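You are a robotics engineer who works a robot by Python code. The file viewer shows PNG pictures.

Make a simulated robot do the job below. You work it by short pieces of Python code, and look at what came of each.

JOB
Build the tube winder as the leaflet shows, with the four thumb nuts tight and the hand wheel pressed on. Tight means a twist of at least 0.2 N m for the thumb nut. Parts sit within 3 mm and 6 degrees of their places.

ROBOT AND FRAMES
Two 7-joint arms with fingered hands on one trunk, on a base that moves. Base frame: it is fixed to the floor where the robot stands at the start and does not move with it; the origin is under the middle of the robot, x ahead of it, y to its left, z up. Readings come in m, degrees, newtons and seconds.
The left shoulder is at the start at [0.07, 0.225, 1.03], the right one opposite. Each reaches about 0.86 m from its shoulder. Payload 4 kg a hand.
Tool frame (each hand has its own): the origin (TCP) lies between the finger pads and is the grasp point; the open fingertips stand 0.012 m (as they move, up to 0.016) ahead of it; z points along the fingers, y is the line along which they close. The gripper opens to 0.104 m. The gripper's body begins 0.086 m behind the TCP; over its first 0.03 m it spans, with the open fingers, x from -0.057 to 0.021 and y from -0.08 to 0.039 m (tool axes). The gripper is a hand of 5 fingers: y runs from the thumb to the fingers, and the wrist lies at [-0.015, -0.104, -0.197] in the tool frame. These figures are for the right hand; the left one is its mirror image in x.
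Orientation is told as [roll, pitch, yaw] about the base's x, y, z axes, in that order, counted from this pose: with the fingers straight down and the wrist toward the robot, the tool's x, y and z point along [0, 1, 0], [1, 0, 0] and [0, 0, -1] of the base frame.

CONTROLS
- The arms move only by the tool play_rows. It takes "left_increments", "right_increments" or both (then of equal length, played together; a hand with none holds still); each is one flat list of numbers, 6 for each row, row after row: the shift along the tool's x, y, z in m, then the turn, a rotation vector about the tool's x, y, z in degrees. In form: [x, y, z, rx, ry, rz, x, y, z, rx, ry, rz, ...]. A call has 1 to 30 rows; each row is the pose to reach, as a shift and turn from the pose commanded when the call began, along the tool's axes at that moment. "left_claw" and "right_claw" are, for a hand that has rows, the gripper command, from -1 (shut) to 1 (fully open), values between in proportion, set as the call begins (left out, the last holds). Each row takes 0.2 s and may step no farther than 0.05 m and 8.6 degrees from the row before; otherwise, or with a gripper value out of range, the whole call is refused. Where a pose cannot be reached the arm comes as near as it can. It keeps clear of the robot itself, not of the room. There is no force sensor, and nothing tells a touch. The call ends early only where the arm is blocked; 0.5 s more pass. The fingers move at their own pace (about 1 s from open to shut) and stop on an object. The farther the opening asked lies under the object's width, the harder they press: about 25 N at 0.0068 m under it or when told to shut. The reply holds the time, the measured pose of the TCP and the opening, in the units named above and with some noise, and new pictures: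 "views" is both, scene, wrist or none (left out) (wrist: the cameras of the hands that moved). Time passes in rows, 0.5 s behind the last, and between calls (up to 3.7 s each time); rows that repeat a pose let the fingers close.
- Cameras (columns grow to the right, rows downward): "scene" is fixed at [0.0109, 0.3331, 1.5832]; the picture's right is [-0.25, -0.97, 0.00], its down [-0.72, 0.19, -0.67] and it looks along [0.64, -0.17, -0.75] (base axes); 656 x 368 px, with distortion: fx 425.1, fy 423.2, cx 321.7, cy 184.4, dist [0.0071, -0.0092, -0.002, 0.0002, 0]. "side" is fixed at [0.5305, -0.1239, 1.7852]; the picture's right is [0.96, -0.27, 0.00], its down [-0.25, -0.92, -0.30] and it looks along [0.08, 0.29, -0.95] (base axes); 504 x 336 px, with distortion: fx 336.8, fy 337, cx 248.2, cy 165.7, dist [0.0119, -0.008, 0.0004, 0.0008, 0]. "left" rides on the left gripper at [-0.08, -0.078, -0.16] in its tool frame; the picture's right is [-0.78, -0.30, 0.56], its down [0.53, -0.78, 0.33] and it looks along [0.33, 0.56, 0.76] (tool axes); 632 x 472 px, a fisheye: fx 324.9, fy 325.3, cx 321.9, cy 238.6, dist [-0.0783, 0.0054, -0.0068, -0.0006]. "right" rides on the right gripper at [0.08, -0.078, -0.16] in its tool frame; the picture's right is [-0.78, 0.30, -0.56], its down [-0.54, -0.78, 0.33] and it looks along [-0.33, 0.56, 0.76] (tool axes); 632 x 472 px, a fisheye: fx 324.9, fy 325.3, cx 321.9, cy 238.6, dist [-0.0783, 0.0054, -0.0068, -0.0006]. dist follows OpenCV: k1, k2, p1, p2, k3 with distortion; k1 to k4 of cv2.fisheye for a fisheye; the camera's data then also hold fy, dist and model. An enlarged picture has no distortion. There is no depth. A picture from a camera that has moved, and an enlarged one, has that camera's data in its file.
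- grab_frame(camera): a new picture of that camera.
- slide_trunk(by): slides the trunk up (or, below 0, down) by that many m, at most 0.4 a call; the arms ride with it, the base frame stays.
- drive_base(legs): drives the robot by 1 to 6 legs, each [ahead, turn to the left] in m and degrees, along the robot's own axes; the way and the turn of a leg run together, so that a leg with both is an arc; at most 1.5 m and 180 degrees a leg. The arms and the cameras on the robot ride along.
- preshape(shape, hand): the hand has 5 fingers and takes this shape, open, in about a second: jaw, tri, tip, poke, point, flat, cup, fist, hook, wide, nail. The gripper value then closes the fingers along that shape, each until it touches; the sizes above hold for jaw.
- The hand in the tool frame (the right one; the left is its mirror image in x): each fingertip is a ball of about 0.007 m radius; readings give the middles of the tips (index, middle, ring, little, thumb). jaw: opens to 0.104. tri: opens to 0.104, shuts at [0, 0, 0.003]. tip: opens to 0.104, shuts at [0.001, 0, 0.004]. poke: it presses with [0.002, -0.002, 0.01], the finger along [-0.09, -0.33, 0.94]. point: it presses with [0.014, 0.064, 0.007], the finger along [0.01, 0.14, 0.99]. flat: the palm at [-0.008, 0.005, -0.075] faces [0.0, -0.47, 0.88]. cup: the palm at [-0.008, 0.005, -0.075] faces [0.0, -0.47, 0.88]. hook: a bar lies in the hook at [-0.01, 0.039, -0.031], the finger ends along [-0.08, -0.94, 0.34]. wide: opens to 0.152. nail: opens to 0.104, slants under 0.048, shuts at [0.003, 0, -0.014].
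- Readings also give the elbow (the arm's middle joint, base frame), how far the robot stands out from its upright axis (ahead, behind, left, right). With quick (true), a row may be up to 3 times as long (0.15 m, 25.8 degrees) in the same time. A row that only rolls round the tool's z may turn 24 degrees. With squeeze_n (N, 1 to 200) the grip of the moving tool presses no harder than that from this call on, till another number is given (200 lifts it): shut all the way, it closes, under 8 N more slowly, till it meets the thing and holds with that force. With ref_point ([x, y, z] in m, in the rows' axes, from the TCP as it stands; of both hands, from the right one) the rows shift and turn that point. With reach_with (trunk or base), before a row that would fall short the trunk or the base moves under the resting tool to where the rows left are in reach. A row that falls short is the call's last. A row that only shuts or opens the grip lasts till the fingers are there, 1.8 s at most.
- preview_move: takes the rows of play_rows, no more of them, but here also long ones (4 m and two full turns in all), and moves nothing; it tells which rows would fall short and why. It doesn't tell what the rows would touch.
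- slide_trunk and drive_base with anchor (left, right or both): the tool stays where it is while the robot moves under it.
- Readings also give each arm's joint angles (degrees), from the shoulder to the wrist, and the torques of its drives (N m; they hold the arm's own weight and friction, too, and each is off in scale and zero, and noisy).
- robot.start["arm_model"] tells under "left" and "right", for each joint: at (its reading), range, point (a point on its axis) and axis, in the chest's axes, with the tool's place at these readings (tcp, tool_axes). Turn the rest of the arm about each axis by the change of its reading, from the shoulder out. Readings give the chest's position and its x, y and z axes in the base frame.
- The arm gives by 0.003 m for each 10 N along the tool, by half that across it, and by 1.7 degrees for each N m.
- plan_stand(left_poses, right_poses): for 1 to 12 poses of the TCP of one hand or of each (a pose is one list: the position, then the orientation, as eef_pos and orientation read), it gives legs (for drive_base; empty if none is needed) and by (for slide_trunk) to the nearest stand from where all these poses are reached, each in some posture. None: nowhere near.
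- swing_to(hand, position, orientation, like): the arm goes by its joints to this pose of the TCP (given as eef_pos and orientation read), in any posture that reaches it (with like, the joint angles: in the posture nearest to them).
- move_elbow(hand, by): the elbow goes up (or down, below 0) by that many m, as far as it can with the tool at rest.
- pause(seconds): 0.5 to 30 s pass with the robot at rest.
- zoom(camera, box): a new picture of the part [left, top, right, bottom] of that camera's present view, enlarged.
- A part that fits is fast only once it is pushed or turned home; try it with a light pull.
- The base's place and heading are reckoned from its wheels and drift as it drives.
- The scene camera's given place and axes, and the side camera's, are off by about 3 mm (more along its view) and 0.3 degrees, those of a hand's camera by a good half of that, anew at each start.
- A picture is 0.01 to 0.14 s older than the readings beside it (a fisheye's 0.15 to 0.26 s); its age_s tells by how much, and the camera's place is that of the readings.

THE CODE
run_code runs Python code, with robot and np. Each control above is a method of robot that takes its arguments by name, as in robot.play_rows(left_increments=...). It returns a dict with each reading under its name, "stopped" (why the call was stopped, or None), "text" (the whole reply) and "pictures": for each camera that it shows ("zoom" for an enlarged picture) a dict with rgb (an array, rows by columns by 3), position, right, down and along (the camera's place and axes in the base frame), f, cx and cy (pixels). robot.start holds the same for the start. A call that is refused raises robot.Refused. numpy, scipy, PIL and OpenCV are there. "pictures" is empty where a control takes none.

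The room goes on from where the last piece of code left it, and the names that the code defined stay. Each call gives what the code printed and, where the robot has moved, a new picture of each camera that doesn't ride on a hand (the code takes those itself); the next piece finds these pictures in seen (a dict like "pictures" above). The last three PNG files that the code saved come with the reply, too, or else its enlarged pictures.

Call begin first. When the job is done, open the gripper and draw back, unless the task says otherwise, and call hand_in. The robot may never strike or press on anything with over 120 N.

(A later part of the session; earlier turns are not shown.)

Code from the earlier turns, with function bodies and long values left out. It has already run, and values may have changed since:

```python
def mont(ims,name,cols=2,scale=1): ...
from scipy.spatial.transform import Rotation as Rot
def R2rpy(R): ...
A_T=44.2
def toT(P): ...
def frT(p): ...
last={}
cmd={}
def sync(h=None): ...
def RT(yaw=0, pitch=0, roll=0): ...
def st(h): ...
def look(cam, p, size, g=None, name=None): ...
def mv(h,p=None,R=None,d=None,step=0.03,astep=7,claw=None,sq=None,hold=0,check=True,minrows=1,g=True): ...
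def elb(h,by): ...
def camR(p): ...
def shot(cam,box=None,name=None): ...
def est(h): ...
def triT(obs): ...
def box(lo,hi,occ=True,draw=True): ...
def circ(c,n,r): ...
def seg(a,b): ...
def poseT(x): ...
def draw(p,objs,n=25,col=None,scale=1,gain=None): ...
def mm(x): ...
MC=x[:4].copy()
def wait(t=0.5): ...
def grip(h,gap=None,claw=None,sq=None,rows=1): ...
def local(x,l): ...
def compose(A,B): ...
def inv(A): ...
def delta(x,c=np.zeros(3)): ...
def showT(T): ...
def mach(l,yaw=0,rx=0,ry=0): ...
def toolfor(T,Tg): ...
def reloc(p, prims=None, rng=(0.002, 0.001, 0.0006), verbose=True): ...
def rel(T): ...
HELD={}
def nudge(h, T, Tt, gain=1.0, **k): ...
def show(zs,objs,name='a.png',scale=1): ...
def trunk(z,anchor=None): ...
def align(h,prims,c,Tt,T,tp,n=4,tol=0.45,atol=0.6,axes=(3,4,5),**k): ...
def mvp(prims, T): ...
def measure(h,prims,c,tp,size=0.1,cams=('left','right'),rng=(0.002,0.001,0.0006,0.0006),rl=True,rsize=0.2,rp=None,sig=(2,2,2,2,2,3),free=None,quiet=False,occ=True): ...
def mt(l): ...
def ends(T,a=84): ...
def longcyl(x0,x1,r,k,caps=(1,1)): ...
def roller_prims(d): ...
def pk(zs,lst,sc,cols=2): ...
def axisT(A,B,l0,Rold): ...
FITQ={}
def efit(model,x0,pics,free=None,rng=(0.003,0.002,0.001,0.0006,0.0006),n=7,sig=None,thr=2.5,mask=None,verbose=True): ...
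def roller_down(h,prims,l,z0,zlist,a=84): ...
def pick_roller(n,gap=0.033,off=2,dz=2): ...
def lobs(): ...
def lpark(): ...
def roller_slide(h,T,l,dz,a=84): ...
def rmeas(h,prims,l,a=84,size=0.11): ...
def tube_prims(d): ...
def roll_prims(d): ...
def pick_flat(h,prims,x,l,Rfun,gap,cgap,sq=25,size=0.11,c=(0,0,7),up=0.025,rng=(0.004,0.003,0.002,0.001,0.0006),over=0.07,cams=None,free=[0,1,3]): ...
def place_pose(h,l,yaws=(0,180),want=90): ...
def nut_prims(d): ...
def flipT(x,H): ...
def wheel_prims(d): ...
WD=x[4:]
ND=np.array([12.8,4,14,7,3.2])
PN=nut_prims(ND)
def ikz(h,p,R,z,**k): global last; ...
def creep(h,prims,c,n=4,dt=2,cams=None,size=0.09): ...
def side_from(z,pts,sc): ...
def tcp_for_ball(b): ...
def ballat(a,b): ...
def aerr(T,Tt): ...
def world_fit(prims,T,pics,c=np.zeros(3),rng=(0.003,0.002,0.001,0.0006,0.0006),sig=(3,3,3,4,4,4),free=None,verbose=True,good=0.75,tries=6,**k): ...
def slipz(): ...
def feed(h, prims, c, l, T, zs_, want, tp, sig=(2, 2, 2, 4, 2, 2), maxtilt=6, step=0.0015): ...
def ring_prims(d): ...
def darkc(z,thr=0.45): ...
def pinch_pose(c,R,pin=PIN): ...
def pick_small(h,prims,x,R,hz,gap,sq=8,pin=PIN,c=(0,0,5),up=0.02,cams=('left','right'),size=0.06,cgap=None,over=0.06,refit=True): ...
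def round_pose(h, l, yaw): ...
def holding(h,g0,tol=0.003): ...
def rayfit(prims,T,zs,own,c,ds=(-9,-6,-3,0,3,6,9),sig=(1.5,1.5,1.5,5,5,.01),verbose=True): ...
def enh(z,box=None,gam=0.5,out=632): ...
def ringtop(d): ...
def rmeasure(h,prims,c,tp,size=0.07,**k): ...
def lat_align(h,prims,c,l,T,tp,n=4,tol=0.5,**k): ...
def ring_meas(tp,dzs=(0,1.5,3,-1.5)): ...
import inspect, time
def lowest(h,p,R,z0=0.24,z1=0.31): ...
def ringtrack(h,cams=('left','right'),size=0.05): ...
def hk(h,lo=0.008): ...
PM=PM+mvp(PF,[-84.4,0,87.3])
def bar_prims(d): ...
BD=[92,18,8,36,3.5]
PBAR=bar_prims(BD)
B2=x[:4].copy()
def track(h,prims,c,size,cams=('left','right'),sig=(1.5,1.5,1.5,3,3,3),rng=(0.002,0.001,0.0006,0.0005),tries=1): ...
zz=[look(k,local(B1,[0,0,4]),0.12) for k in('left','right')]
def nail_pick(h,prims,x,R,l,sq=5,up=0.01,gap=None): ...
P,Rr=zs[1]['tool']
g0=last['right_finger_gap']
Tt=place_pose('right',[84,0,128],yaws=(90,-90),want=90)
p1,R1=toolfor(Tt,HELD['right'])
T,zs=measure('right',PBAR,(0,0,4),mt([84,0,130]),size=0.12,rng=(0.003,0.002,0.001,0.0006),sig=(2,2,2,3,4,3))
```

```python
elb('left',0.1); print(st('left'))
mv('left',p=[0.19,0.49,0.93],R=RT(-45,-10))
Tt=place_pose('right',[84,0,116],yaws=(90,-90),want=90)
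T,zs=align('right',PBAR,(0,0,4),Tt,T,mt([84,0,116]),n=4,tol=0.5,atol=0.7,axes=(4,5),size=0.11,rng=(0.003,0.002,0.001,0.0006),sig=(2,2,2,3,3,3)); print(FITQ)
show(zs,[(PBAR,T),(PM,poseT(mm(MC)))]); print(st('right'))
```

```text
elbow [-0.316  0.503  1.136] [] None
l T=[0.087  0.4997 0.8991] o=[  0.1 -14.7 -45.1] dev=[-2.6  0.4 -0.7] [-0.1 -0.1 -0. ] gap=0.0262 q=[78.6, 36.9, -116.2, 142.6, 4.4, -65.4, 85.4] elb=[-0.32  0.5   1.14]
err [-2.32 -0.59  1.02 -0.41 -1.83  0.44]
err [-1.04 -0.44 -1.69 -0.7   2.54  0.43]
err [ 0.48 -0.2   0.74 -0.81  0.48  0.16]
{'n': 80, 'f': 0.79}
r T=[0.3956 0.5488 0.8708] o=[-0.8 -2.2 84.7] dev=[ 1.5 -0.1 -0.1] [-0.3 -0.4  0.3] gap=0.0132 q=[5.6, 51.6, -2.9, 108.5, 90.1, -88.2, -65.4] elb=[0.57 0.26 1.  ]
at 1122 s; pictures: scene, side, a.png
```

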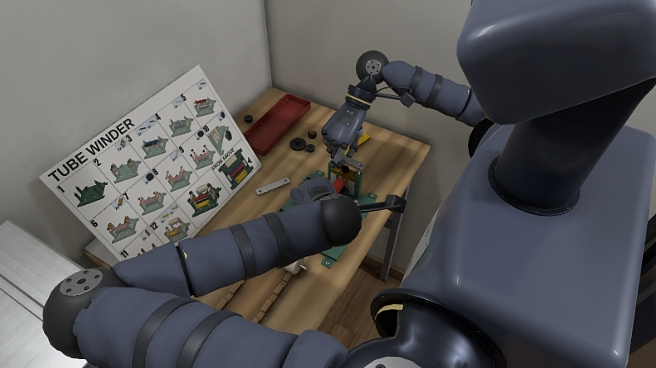

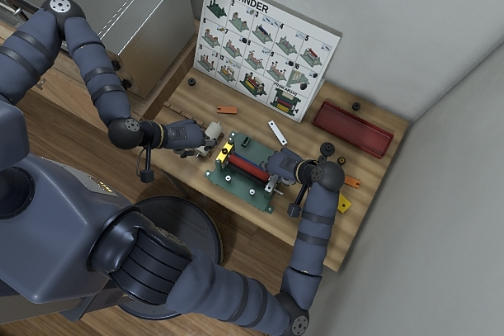

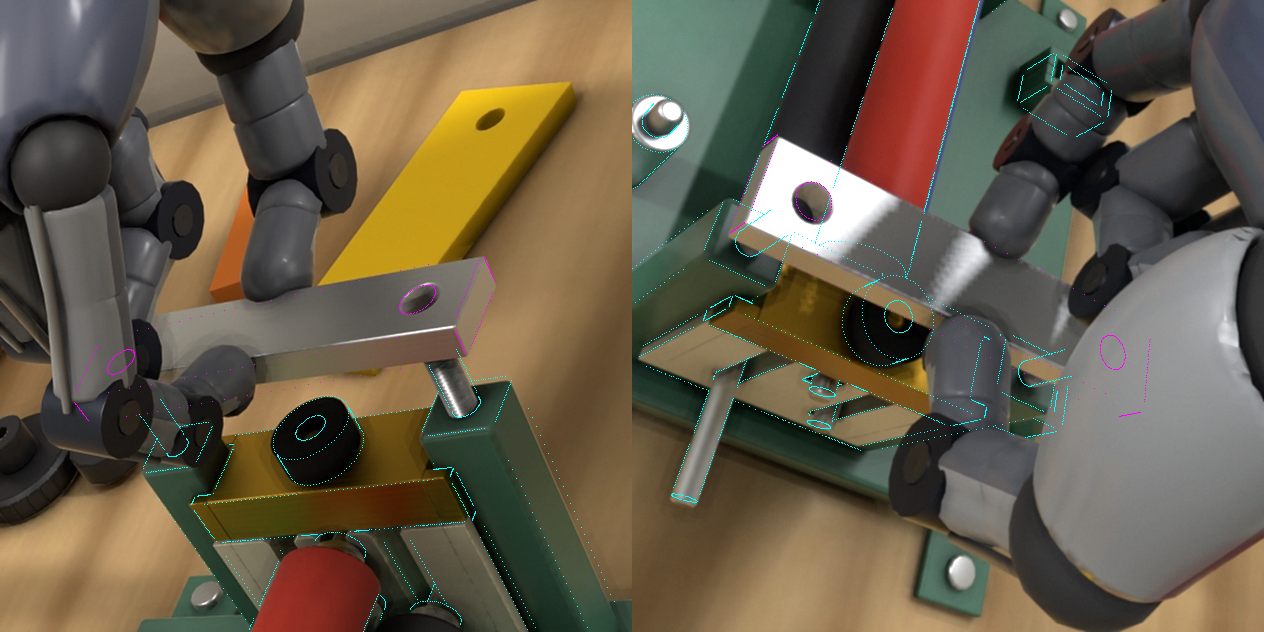

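```python
def mfit(prims,T,zs,c,starts,n=30,rng=(0.003,0.002,0.001,0.0006,0.0005),sig=(2,2,2,4,6,4),thr=1.5,free=None):
    res=[]; c=np.array(c)/1000
    for s in starts:
        T0=compose(T,delta(np.array(s,float),c)); T1=world_fit(prims,T0,zs,c=c,rng=rng,sig=sig,tries=1,verbose=False,n=n,thr=thr,free=free); res.append((FITQ['n'],FITQ['f'],T1))
    res.sort(key=lambda r:-r[0]); FITQ['n'],FITQ['f']=res[0][:2]
    return res
def rot_about(l,rv_):  # start offset: turn about local point l (mm)
    Rr=Rot.from_rotvec(np.radians(rv_)).as_matrix(); return lambda c: np.r_[(np.array(l)-Rr@np.array(l))-(np.array(c)-Rr@np.array(c)),rv_]
S=[rot_about([-36,0,8],[0,a,b])([0,0,4]) for a in(-9,-6,-3,0,3) for b in(-3,0,3)]
res=mfit(PBAR,T,zs,(0,0,4),S)
for r in res[:6]: print(r[:2],np.round(rel(r[2]),1))
T=res[0][2]; show(zs,[(PBAR,T)])
```

```text
(366, 0.78) [ 84.8   0.1 118.1   0.9  -2.6  90.1]
(365, 0.78) [ 84.8   0.1 118.1   1.   -2.6  89.9]
(361, 0.75) [ 84.8   0.1 118.1   0.8  -2.5  90. ]
(359, 0.75) [ 84.8   0.1 118.    0.4  -2.3  90.1]
(356, 0.83) [ 85.1   0.1 120.8  -2.2  -6.   89.6]
(356, 0.79) [ 84.    0.3 118.8   0.9  -3.6  91.2]
at 1122 s; pictures: a.png
```

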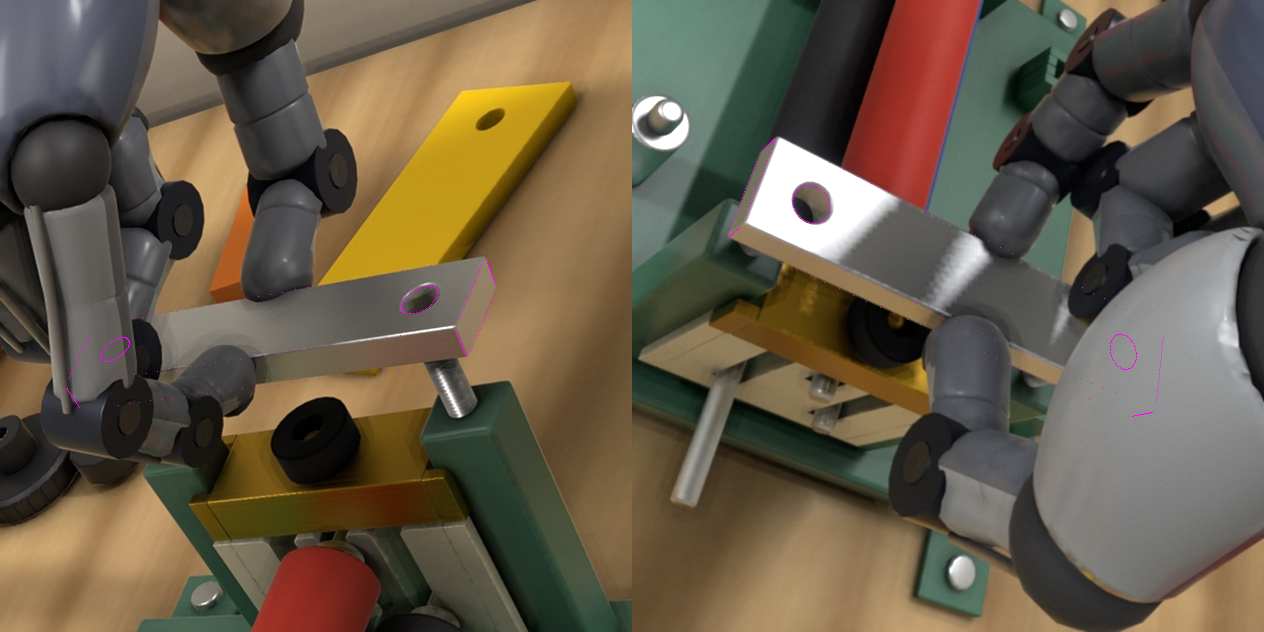

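```python
def half_bar(x1):
    L,W,H,s,r=np.array(BD)/1000; x1=x1/1000; pr=[box([-L/2,-W/2,0],[L/2,W/2,H],draw=False),circ([-s,0,H],[0,0,1],r)]
    for y in(-W/2,W/2):
        for z in(0,H):
            pr+=[seg([-L/2,y,z],[(-L/2+x1)/2,y,z]),seg([(-L/2+x1)/2,y,z],[x1,y,z])]
        pr+=[seg([-L/2,y,0],[-L/2,y,H])]
    pr+=[seg([-L/2,-W/2,z],[-L/2,W/2,z]) for z in(0,H)]
    return pr
PH=half_bar(-6)
res=mfit(PH,T,zs,(-20,0,4),[rot_about([-36,0,8],[0,a,b])([-20,0,4]) for a in(-6,-3,0,3) for b in(-2,0,2)],n=14)
for r in res[:6]: print(r[:2],np.round(rel(r[2]),1))
T=res[0][2]; mont([draw(z,[(PBAR,T)],n=120) for z in zs],'a.png')
```

```text
(257, 0.82) [ 84.9   0.  118.3   0.4  -2.6  89.6]
(256, 0.83) [ 84.9   0.  118.3   0.4  -2.7  89.6]
(256, 0.82) [ 84.9   0.  118.3   0.3  -2.6  89.6]
(255, 0.82) [ 85.    0.  118.4   0.3  -2.7  89.6]
(255, 0.83) [ 84.9   0.  118.3   0.3  -2.7  89.6]
(255, 0.83) [ 84.9   0.  118.3   0.3  -2.7  89.6]
at 1122 s; pictures: a.png
```

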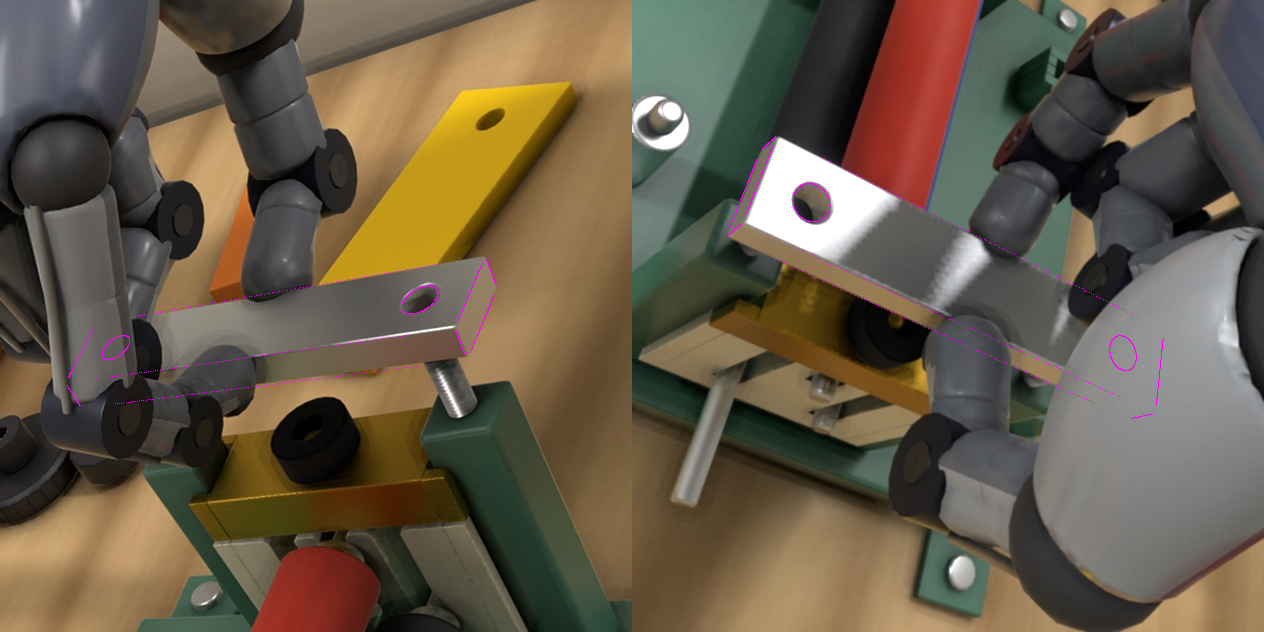

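```python
def grab2(h,tp,size,cams=('left','right'),rl=True,rsize=0.2):
    wait(); zs=[]; tool=None
    for cam in cams:
        g=shot(cam); z=look(cam,tp,size,g)
        if z is None: continue
        if rl:
            w=look(cam,np.array(tp)*[1,1,0]+[0,0,0.82],rsize,g)
            if w is not None:
                reloc(w,verbose=False); z['position']=w['position']; z['right'],z['down'],z['along']=camR(w).T; z['tool']=w['tool']
        if cam==h: tool=z['tool']
        zs.append(z)
    return zs,(tool if tool is not None else est(h))
def bar_meas(h,tp,prims=None,rl=True):
    zs,tool=grab2(h,tp,0.11,rl=rl)
    res=mfit(prims or PH,compose(tool,HELD[h]),zs,(-20,0,4),[rot_about([0,0,4],[0,a,b])([-20,0,4]) for a,b in((0,0),(-3,0),(3,0),(0,2),(0,-2))],n=14)
    T=res[0][2]; HELD[h]=compose(inv(tool),T); print(np.round(rel(T),1),FITQ,np.round(HELD[h][0]*1000,1),last[h+'_finger_gap']); return T,zs
HELD['right']=compose(inv(zs[1]['tool']),T)
for i in range(3):
    nudge('right',T,mach([84,0,115],90),step=0.003); T,zs=bar_meas('right',mt([84,0,116])); e=rel(T)-[84,0,115,0,0,90]
    if np.abs(e[:2]).max()<0.55 and abs(e[5])<0.7 and abs(e[4])<1.5: break
mont([draw(z,[(PBAR,T)],n=120) for z in zs],'a.png')
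```

```text
[ 83.7   0.3 113.9  -0.5   0.6  89.4] {'n': 233, 'f': 0.81} [ 4.3 -1.4 -6.6] 0.0132
at 1124 s; pictures: scene, side, a.png
```

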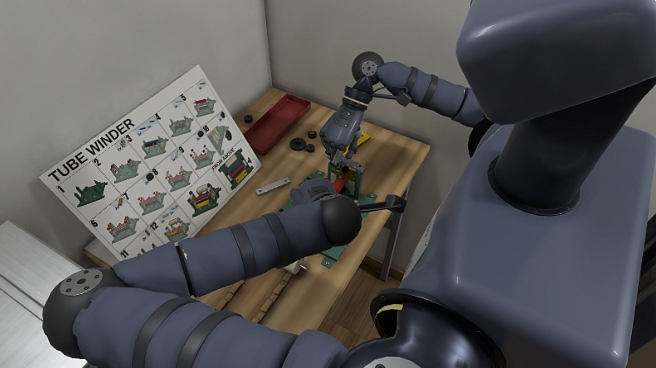

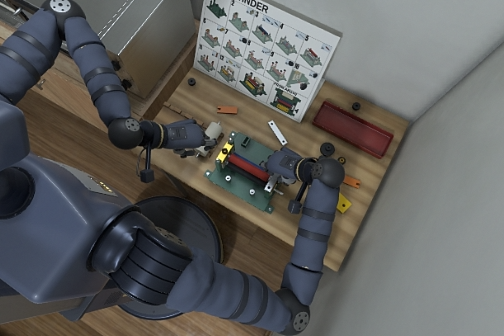

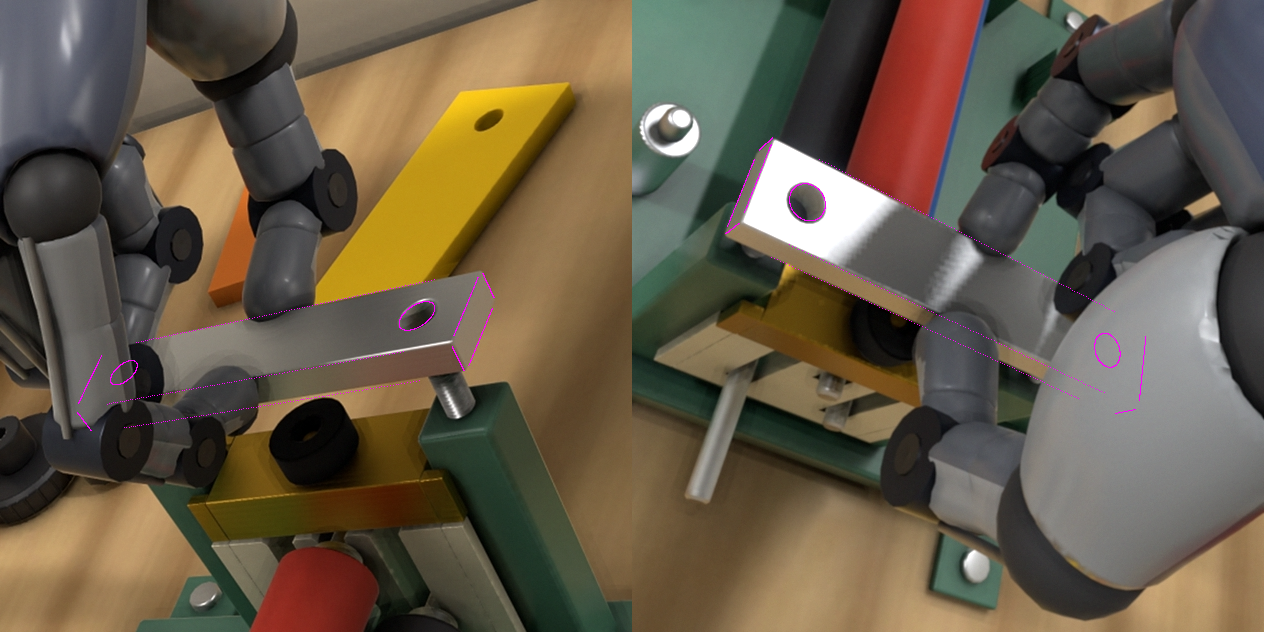

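```python
def bar_feed(h,u,T,hs,yaw=90):
    for zn in hs:
        e=rel(T)[:3]-[u,0,zn]; lat=np.clip(-e[:2],-1,1)*0.6
        mv(h,d=np.r_[lat,-e[2]]/1000,step=0.0015)
        T,zs=bar_meas(h,mt([u,0,zn+2])); r=rel(T)
        if abs(r[4])>3.5 or abs(r[3])>6 or r[2]-zn>2.5: print('caught'); break
    return T,zs
T,zs=bar_feed('right',84,T,(111,108,105,102))
mont([draw(z,[(PBAR,T)],n=120) for z in zs],'a.png')
```

```text
[ 84.5   0.  111.5  -0.3  -1.   89.6] {'n': 246, 'f': 0.81} [ 4.1 -1.1 -6.4] 0.0134
[ 83.7   0.1 108.3  -0.5  -1.   89.2] {'n': 255, 'f': 0.86} [ 4.1 -1.2 -6.5] 0.0134
[ 84.2   0.4 104.4  -0.2  -0.6  88.9] {'n': 260, 'f': 0.83} [ 3.8 -1.2 -6.4] 0.0134
[ 83.9   0.5 102.    2.3  -1.3  89.6] {'n': 245, 'f': 0.86} [ 3.3 -0.7 -6. ] 0.0134
at 1129 s; pictures: scene, side, a.png
```

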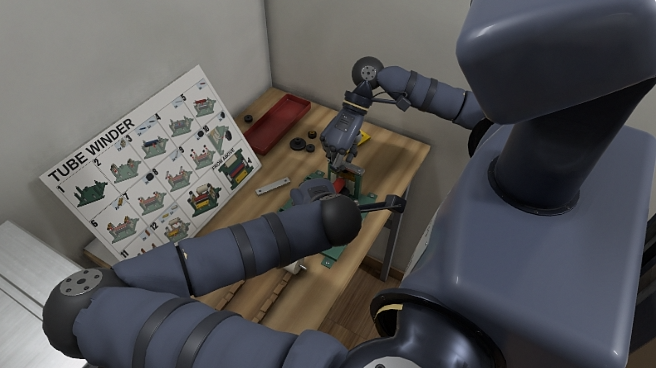

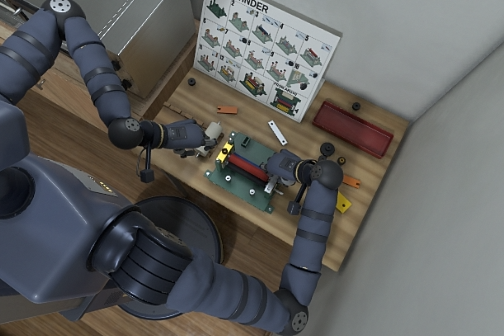

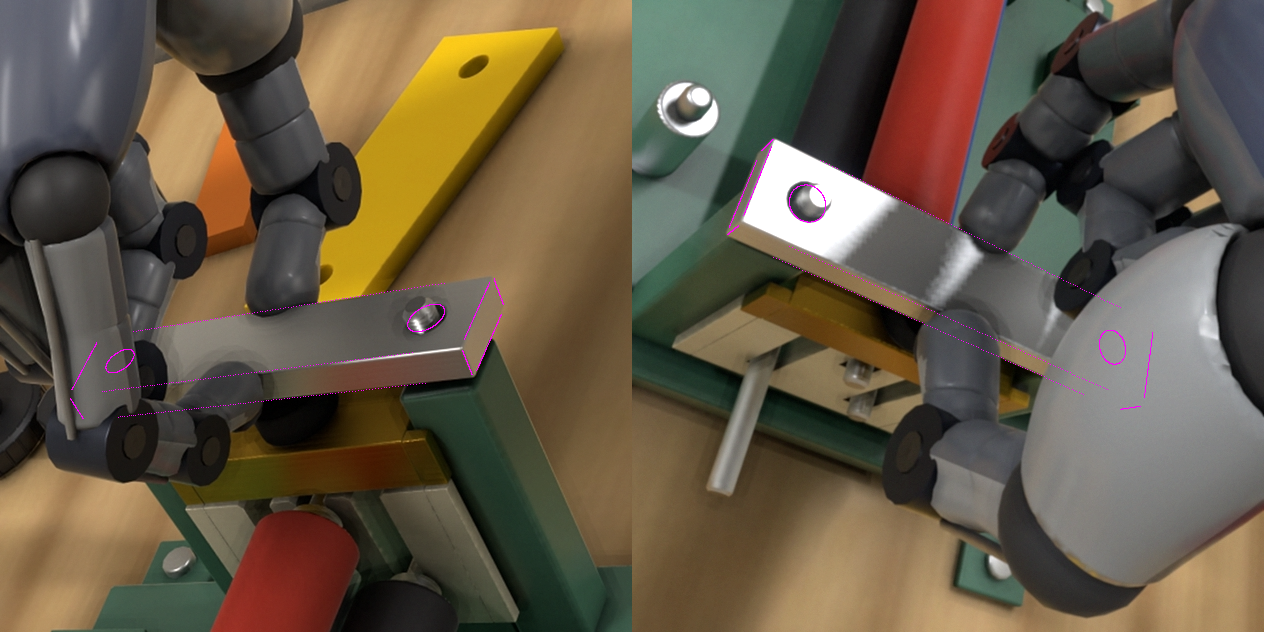

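```python
mv('right',d=[0,0,-0.003],step=0.0015); grip('right',0.030,rows=3); mv('right',d=[0,0,0.05],step=0.008); wait()
zs,_=grab2('right',mt([84,0,100]),0.12)
res=mfit(PBAR,mach([84,0,96.5],90),zs,(0,0,4),[[0]*6,[0,0,1.5,0,0,0]],n=20); T=res[0][2]; print(np.round(rel(T),1),FITQ)
mont([draw(z,[(PBAR,T)],n=60) for z in zs],'a.png')
```

```text
gap 0.0296 [[0.0017, 0.0225, -0.0139], [-0.0094, -0.0034, -0.0472], [-0.0254, -0.0068, -0.0561], [-0.0355, -0.0082, -0.0627], [0.0028, -0.023, -0.0147]]
[84.3  0.3 96.1  0.   0.3 89.2] {'n': 331, 'f': 0.74}
at 1135 s; pictures: scene, side, a.png
```

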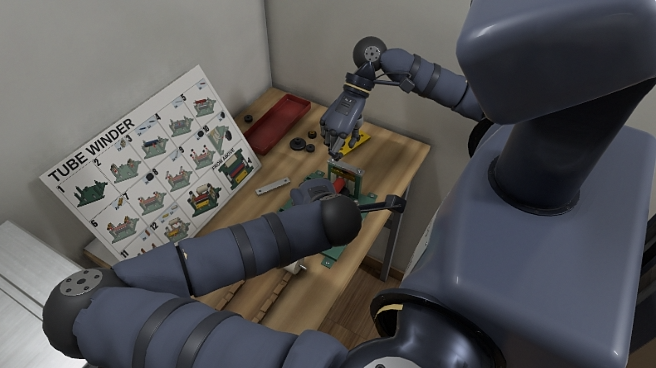

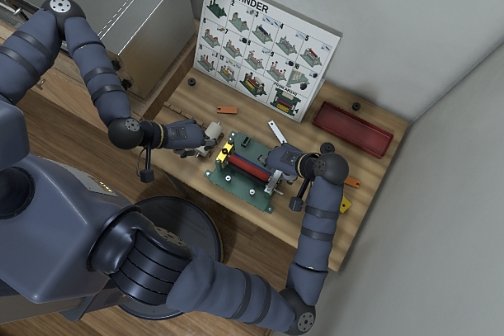

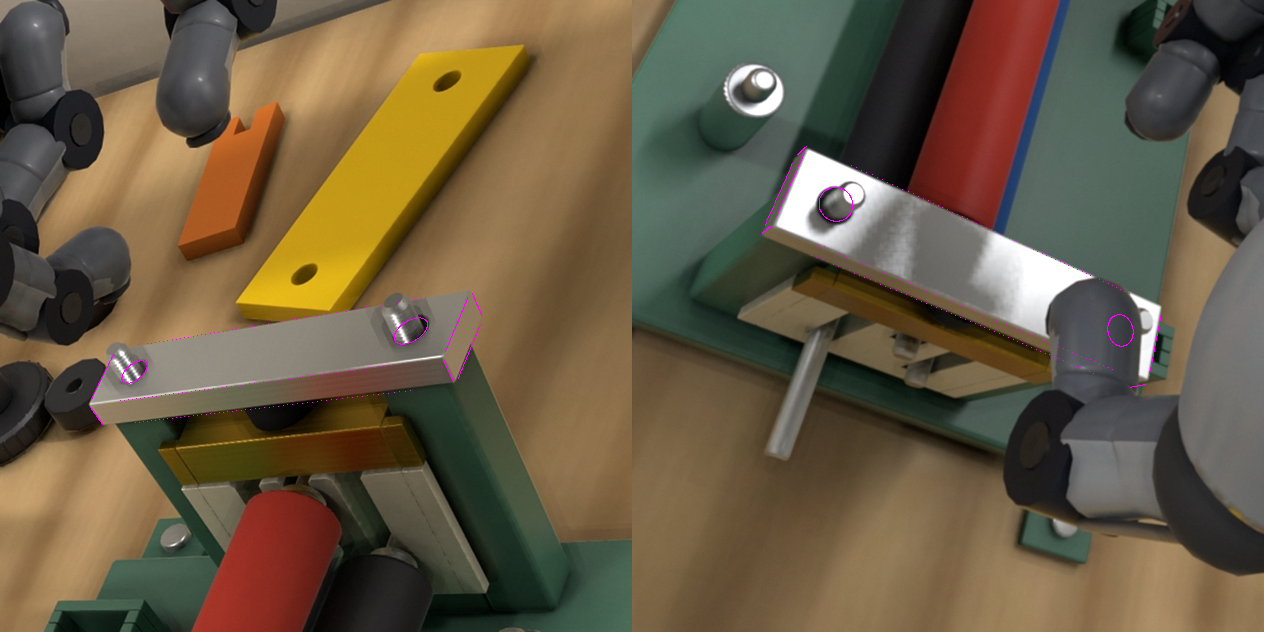

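```python
def rotz_prims(d,u):
    L,W,H,s,r=np.array(d)/1000; u=u/1000; z=0.0963
    return [box([u-W/2,-L/2,z],[u+W/2,L/2,z+H])]
PM=PM+rotz_prims(BD,84)
mv('left',p=[0.07,0.48,0.91],R=RT(-45,-15))
trunk(1.28,'both'); sync()
mv('right',p=[0.36,0.62,0.92],R=RT(40)); mv('right',p=[0.33,0.69,0.88],R=RT(B2[3])); mv('right',p=local(B2,[0,0,50]),R=RT(B2[3])); wait()
zz=[look(k,local(B2,[0,0,4]),0.12) for k in('right','left')]
B2=efit(lambda x,p:(PBAR,poseT(mm(x))),B2,zz[:1],free=[0,1,3],rng=(0.002,0.001,0.0006),n=25)
mont([draw(z,[(PBAR,poseT(mm(B2)))],n=60) for z in zz if z is not None],'a.png'); print(st('right'))
```

```text
PREVIEW left hand would fall short: row 4, 5 (row 4: joint 4 at its end (1 is at the shoulder); short by 0.019 m and 1.0 degrees; the last pose is in reach with the trunk moved by 0.05 m; with reach_with the robot looks for a place from which the rows are in reach)
left fingertips at the last pose, as now bent (base frame): [[0.409, 0.283, 0.928], [0.376, 0.295, 0.955], [0.372, 0.311, 0.961], [0.369, 0.322, 0.968], [0.368, 0.284, 0.919]]
Traceback (most recent call last):
  File "code164", line 6, in <module>
    mv('left',p=[0.07,0.48,0.91],R=RT(-45,-15))
    ~~^^^^^^^^^^^^^^^^^^^^^^^^^^^^^^^^^^^^^^^^^
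  File "code17", line 32, in mv
    return play(h,ps,claw,sq,check,g=g)
  File "code24", line 9, in play
    if h=='left': return _play(h,poses,claw,sq,check,pre,**kw)
                         ~~~~~^^^^^^^^^^^^^^^^^^^^^^^^^^^^^^^^
  File "code14", line 10, in play
    print('PREVIEW',t[:700]); raise Stop('preview')
                              ^^^^^^^^^^^^^^^^^^^^^
Stop: preview
at 1135 s; pictures: scene, side
```

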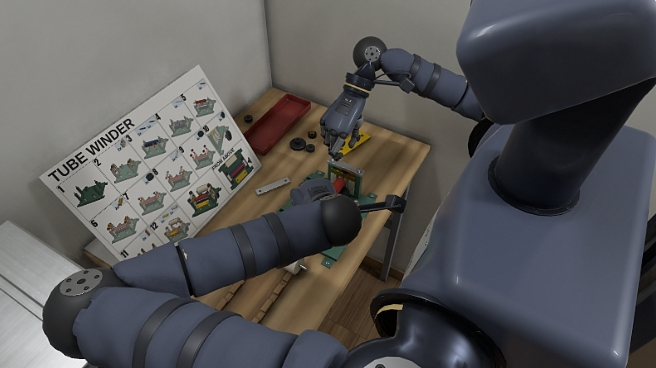

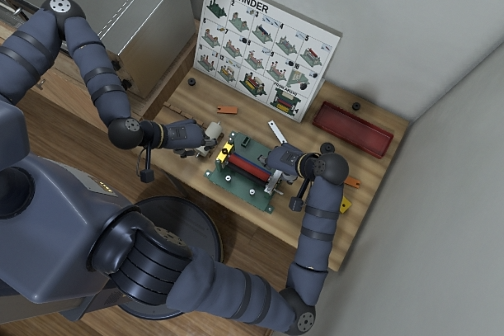

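```python
trunk(1.28,'both'); sync()
mv('left',p=[0.07,0.48,0.91],R=RT(-45,-15))
mv('right',p=[0.36,0.62,0.92],R=RT(40)); mv('right',p=[0.33,0.69,0.88],R=RT(B2[3])); mv('right',p=local(B2,[0,0,50]),R=RT(B2[3])); wait()
zz=[look(k,local(B2,[0,0,4]),0.12) for k in('right','left')]
B2=efit(lambda x,p:(PBAR,poseT(mm(x))),B2,zz[:1],free=[0,1,3],rng=(0.002,0.001,0.0006),n=25)
mont([draw(z,[(PBAR,poseT(mm(B2)))],n=60) for z in zz if z is not None],'a.png'); print(st('right'))
```

```text
trunk 1.278 [] None
fit [321.18 711.69 759.6  -28.99] n 231 inl 0.86
r T=[0.3191 0.714  0.8097] o=[  0.2   0.  -29.4] dev=[-1.6  2.5  0.1] [ 0.1  0.2 -0.1] gap=0.0296 q=[15.1, 12.0, -20.5, 90.6, -11.2, -75.6, 49.5] elb=[0.38 0.32 0.97]
at 1149 s; pictures: scene, side, a.png
```

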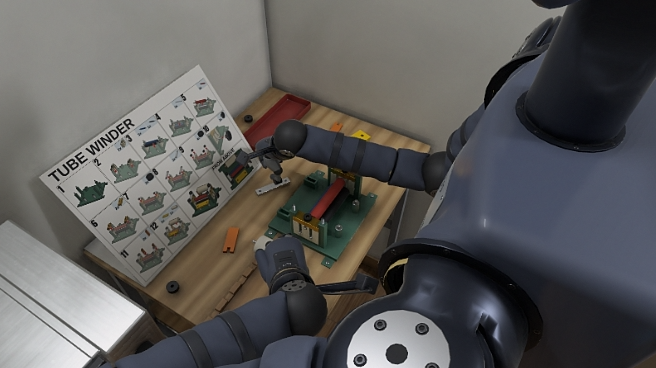

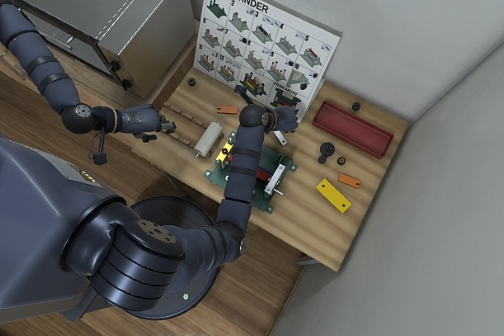

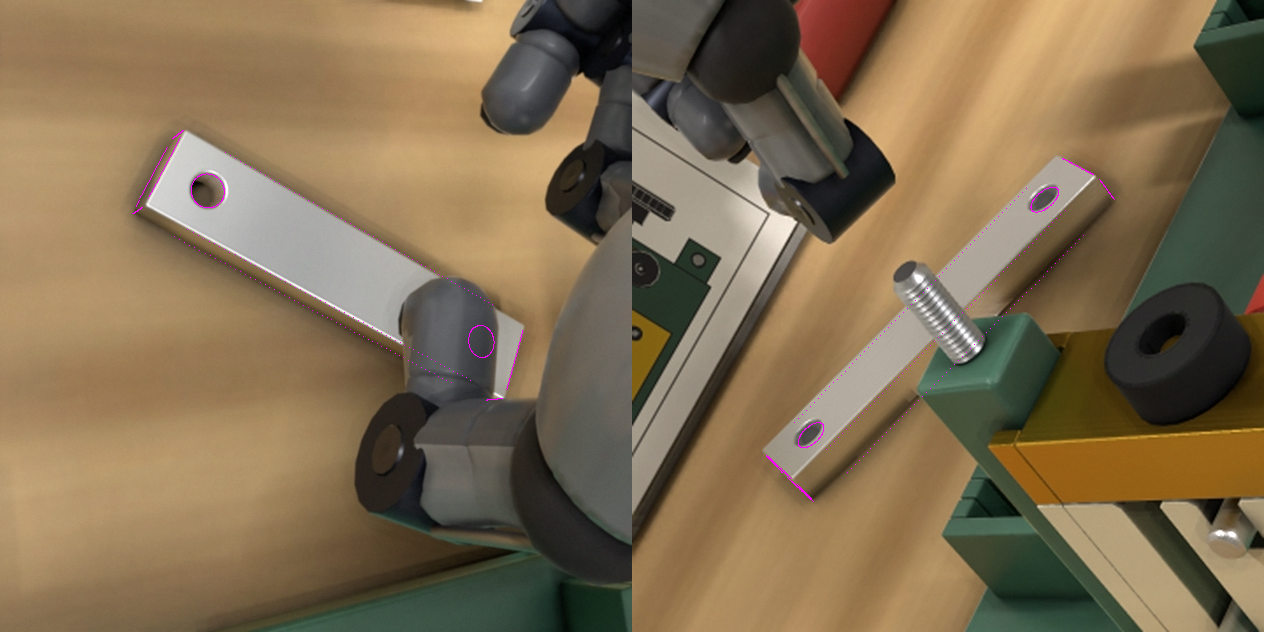

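```python
elb('right',0.06)
R=RT(B2[3]); nail_pick('right',PBAR,B2,R,[0,0,8.6],sq=6)
P,Rr=compose(cmd['right'],HELD['right']); T,zs=bar_meas('right',toT(P),rl=False); print(showT(T)); g0=last['right_finger_gap']
wait(3); T,zs=bar_meas('right',toT(P),rl=False)
mont([draw(z,[(PBAR,T)],n=60) for z in zs],'a.png'); print(st('right'))
```

```text
elbow [0.469 0.369 1.028] [] None
fine r [0.3239 0.7113 0.7696] [-0.3 -0.3 -0.1] [-0.02  0.14  0.2 ]
down [-0.6 -0.9 -0.1]
gap 0.0123 [[0.0029, 0.0129, -0.013], [-0.0091, -0.0043, -0.0578], [-0.0254, -0.0062, -0.0638], [-0.0357, -0.0063, -0.0688], [0.002, -0.0161, -0.0153]]
[ 11.5 165.8   9.7  -1.2  -0.6 -29. ] {'n': 301, 'f': 0.87} [ 2.  -1.3 -6.3] 0.0122
(array([321.8, 710.1, 769.7]), array([ -1.21,  -0.57, -29.05]))
[ 11.4 165.8   9.7  -1.3  -0.6 -29. ] {'n': 299, 'f': 0.87} [ 2.  -1.3 -6.3] 0.0122
r T=[0.3237 0.7098 0.7624] o=[  0.1   0.2 -28.8] dev=[-0.3 -1.5 -1.2] [-0.1  0.2  0.2] gap=0.0122 q=[26.4, 28.8, -50.5, 83.7, 2.6, -69.4, 75.4] elb=[0.46 0.36 1.02]
at 1164 s; pictures: scene, side, a.png
```

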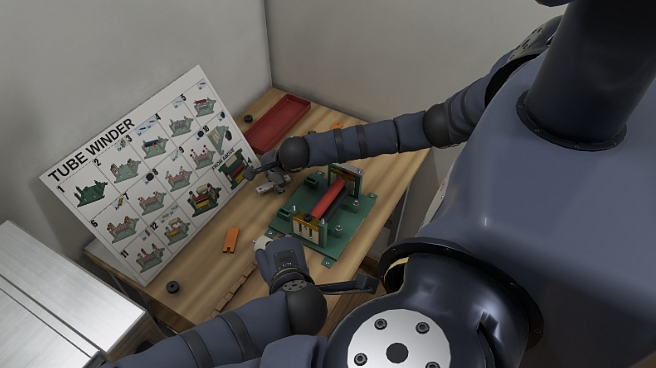

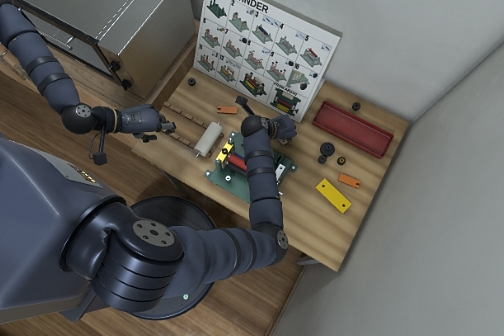

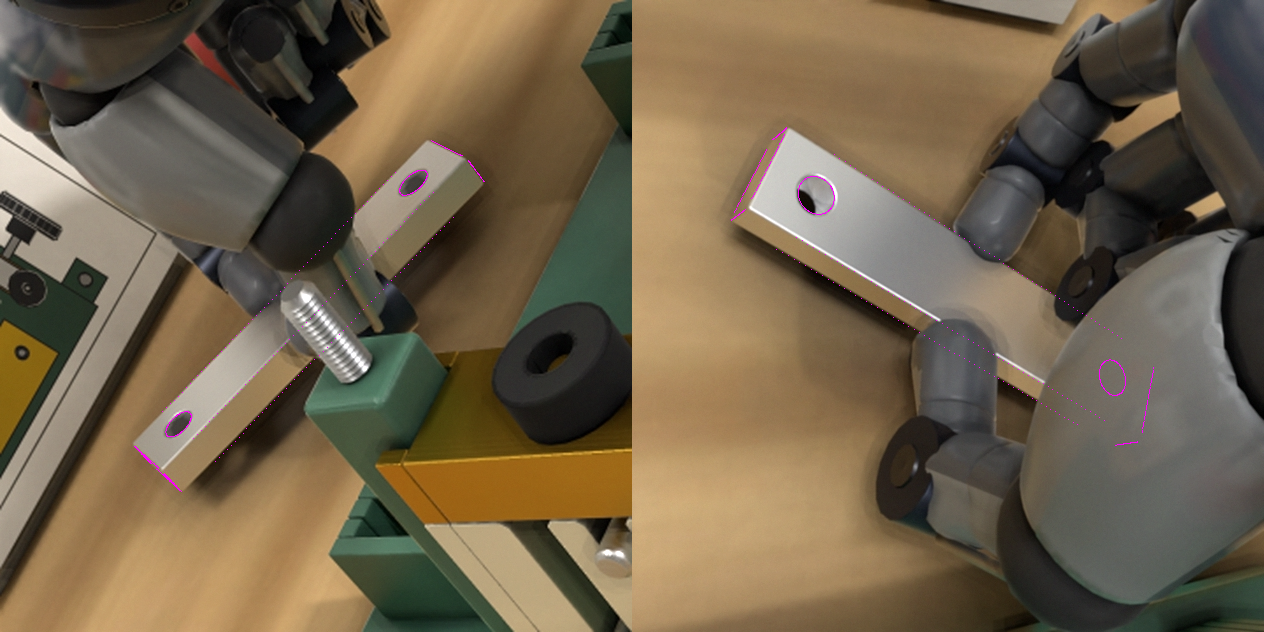

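```python
mv('right',d=[0,-0.005,0.04],step=0.006); holding('right',g0)
mv('right',p=[0.30,0.68,0.885],R=RT(-15),step=0.009,astep=3); holding('right',g0)
Tt=mach([-84,0,128],90); p1,R1=toolfor(Tt,HELD['right']); print(p1,R2rpy(R1)-[0,0,A_T])
mv('right',p=[0.26,0.64,0.886],R=RT(60),step=0.012,astep=4); holding('right',g0)
mv('right',p=p1,R=R1,step=0.012,astep=4); holding('right',g0)
T,zs=bar_meas('right',mt([-84,0,126]))
for i in range(4):
    nudge('right',T,mach([-84,0,115.5],90),step=0.003); T,zs=bar_meas('right',mt([-84,0,116])); e=rel(T)-[-84,0,115.5,0,0,90]
    if np.abs(e[:2]).max()<0.55 and abs(e[5])<0.7 and abs(e[4])<1.5: break
mont([draw(z,[(PBAR,T)],n=120) for z in zs],'a.png'); print(st('right'))
```

```text
[0.2247 0.5463 0.8817] [ 0.7194 -1.1871 90.2645]
[-84.6  -1.4 128.   -1.6  -0.8  91.5] {'n': 265, 'f': 0.86} [ 1.6 -1.6 -6.2] 0.0125
[-84.4   0.  114.4   2.9   1.   90. ] {'n': 281, 'f': 0.88} [ 1.6 -1.  -5.6] 0.0125
r T=[0.225  0.5459 0.8676] o=[ 1.7 -2.4 88.7] dev=[-0.3 -1.8 -1.5] [-0.2 -0.4 -0.1] gap=0.0125 q=[38.8, 51.6, -65.8, 108.3, 86.2, -54.1, -49.1] elb=[0.56 0.36 1.11]
at 1183 s; pictures: scene, side, a.png
```

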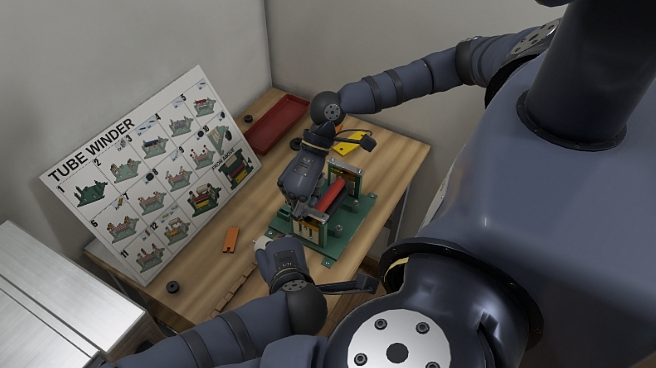

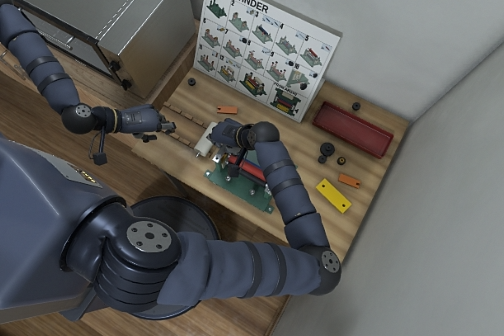

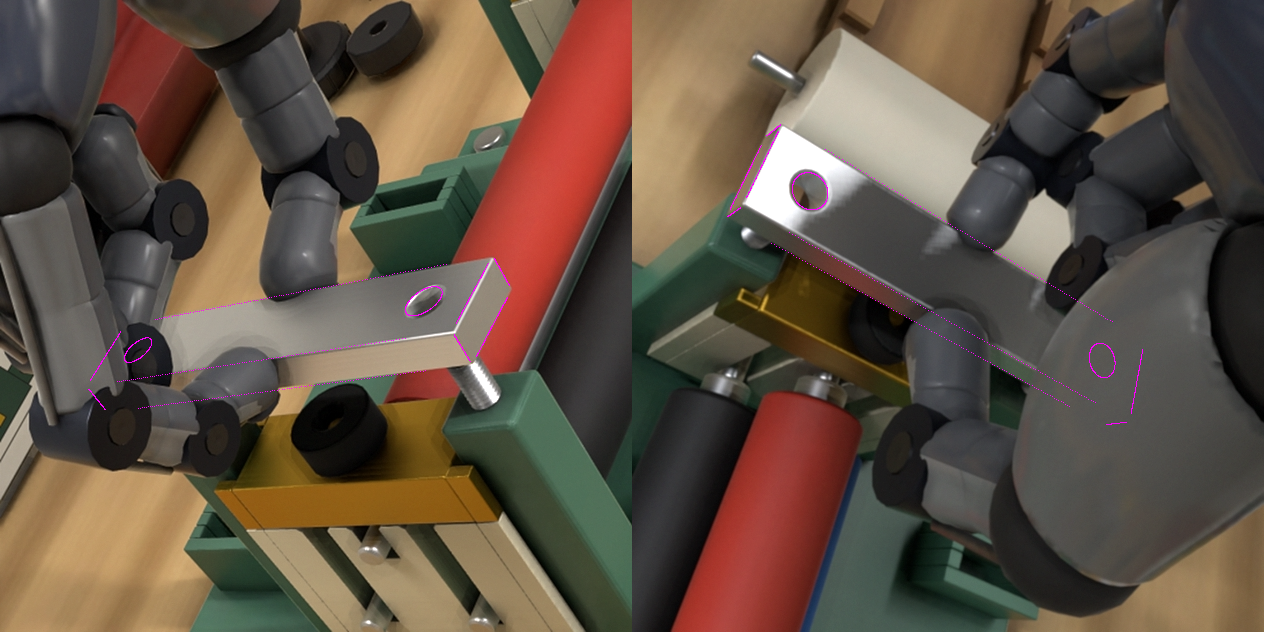

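```python
nudge('right',T,compose(T,delta([0,0,0,-1.7,-0.5,0])),step=0.003); T,zs=bar_meas('right',mt([-84,0,116]))
T,zs=bar_feed('right',-84,T,(112.5,110,107.5,105,102))
mont([draw(z,[(PBAR,T)],n=120) for z in zs],'a.png')
```

```text
[-84.7  -0.  114.5  -0.2   0.2  90.3] {'n': 265, 'f': 0.86} [ 1.9 -1.5 -6.4] 0.0125
[-83.6   0.6 112.3   1.    0.1  90.1] {'n': 257, 'f': 0.84} [ 1.7 -1.1 -5.9] 0.0125
[-84.7  -0.  111.3   1.7   0.4  89.9] {'n': 286, 'f': 0.94} [ 1.6 -1.  -5.7] 0.0125
[-84.6   0.5 107.7   1.5   0.   90.1] {'n': 287, 'f': 0.88} [ 1.6 -0.8 -5.6] 0.0125
[-83.7  -0.1 104.5   2.2   0.1  90.3] {'n': 290, 'f': 0.88} [ 1.5 -0.8 -5.3] 0.0125
[-83.9   0.  100.8   2.2  -0.1  90.4] {'n': 272, 'f': 0.88} [ 1.5 -0.6 -5.1] 0.0125
at 1191 s; pictures: scene, side, a.png
```

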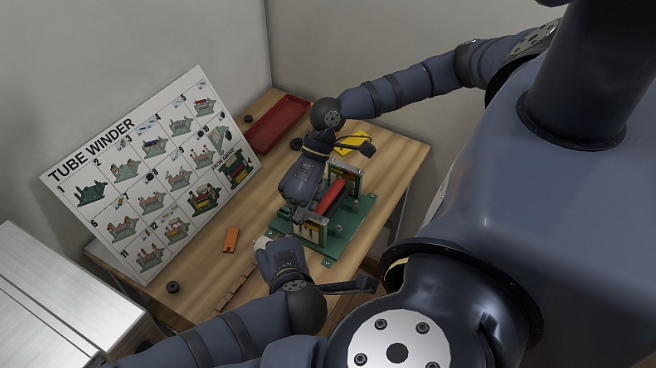

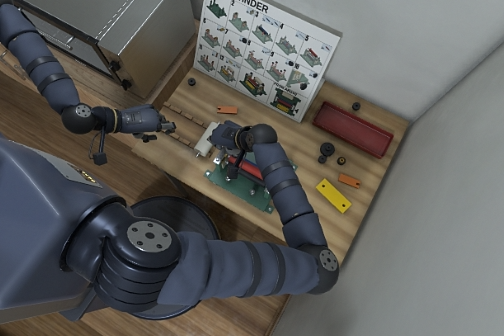

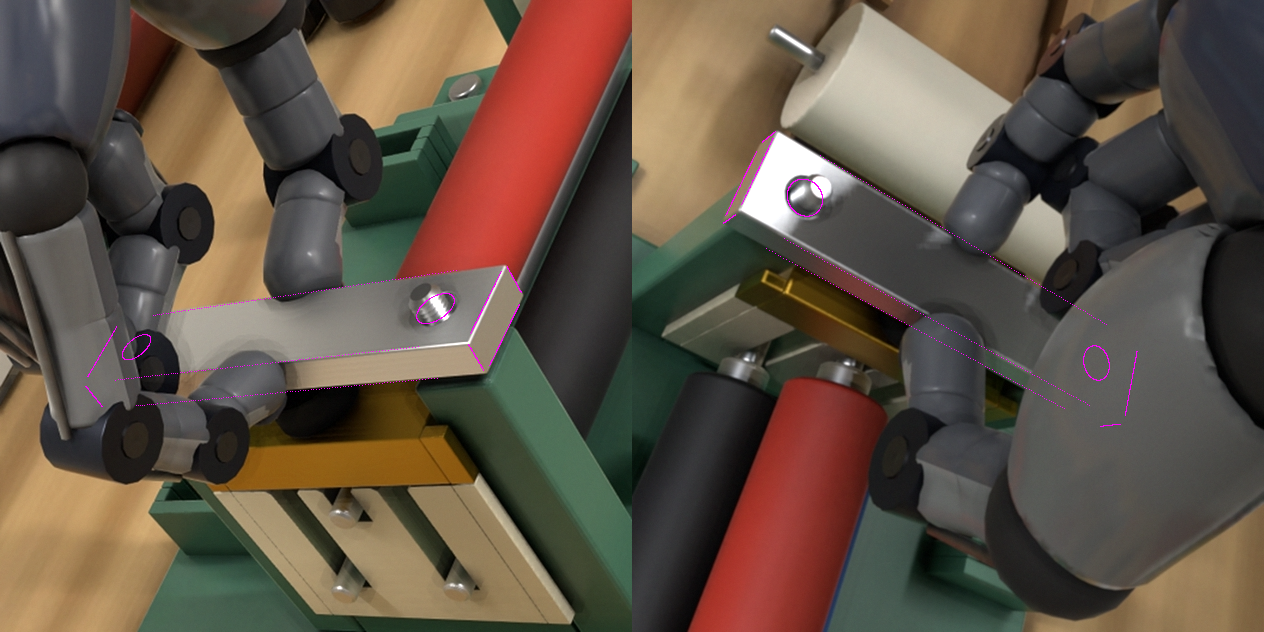

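```python
mv('right',d=[0,0,-0.002],step=0.0015); grip('right',0.030,rows=3); mv('right',d=[0,0,0.05],step=0.008); wait()
zs,_=grab2('right',mt([-84,0,100]),0.12)
res=mfit(PBAR,mach([-84,0,96.5],90),zs,(0,0,4),[[0]*6,[0,0,1.5,0,0,0]],n=20); T=res[0][2]; print(np.round(rel(T),1),FITQ)
PM=PM+rotz_prims(BD,-84)
ims=[draw(z,[(PBAR,T)],n=60) for z in zs]
mv('right',p=[0.47,0.62,0.90],R=RT(20)); wait(); g=shot('right')
z1=look('right',[0.487,0.715,0.768],0.09,g); z2=look('right',[0.543,0.729,0.768],0.06,g)
mont(ims+[enh(z) for z in(z1,z2) if z is not None],'a.png'); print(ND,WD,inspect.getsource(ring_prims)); print([ (p['t'] if isinstance(p,dict) and 't' in p else p) for p in PN][:5])
```

```text
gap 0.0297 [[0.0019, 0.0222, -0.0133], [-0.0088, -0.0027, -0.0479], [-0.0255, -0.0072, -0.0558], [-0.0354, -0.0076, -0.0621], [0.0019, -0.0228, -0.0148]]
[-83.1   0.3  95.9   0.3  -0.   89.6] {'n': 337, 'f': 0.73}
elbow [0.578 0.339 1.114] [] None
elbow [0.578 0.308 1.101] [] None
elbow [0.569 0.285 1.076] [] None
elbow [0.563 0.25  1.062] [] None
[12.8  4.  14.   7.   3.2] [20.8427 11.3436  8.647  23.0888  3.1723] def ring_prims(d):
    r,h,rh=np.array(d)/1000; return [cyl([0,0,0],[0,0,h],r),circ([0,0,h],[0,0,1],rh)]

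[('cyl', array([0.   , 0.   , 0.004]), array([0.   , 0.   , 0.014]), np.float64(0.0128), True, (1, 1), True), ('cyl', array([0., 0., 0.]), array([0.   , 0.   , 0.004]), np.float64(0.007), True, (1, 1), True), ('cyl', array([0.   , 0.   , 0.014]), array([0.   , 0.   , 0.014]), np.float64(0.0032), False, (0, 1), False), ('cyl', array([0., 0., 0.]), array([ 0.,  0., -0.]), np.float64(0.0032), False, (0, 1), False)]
at 1206 s; pictures: scene, side, a.png
```

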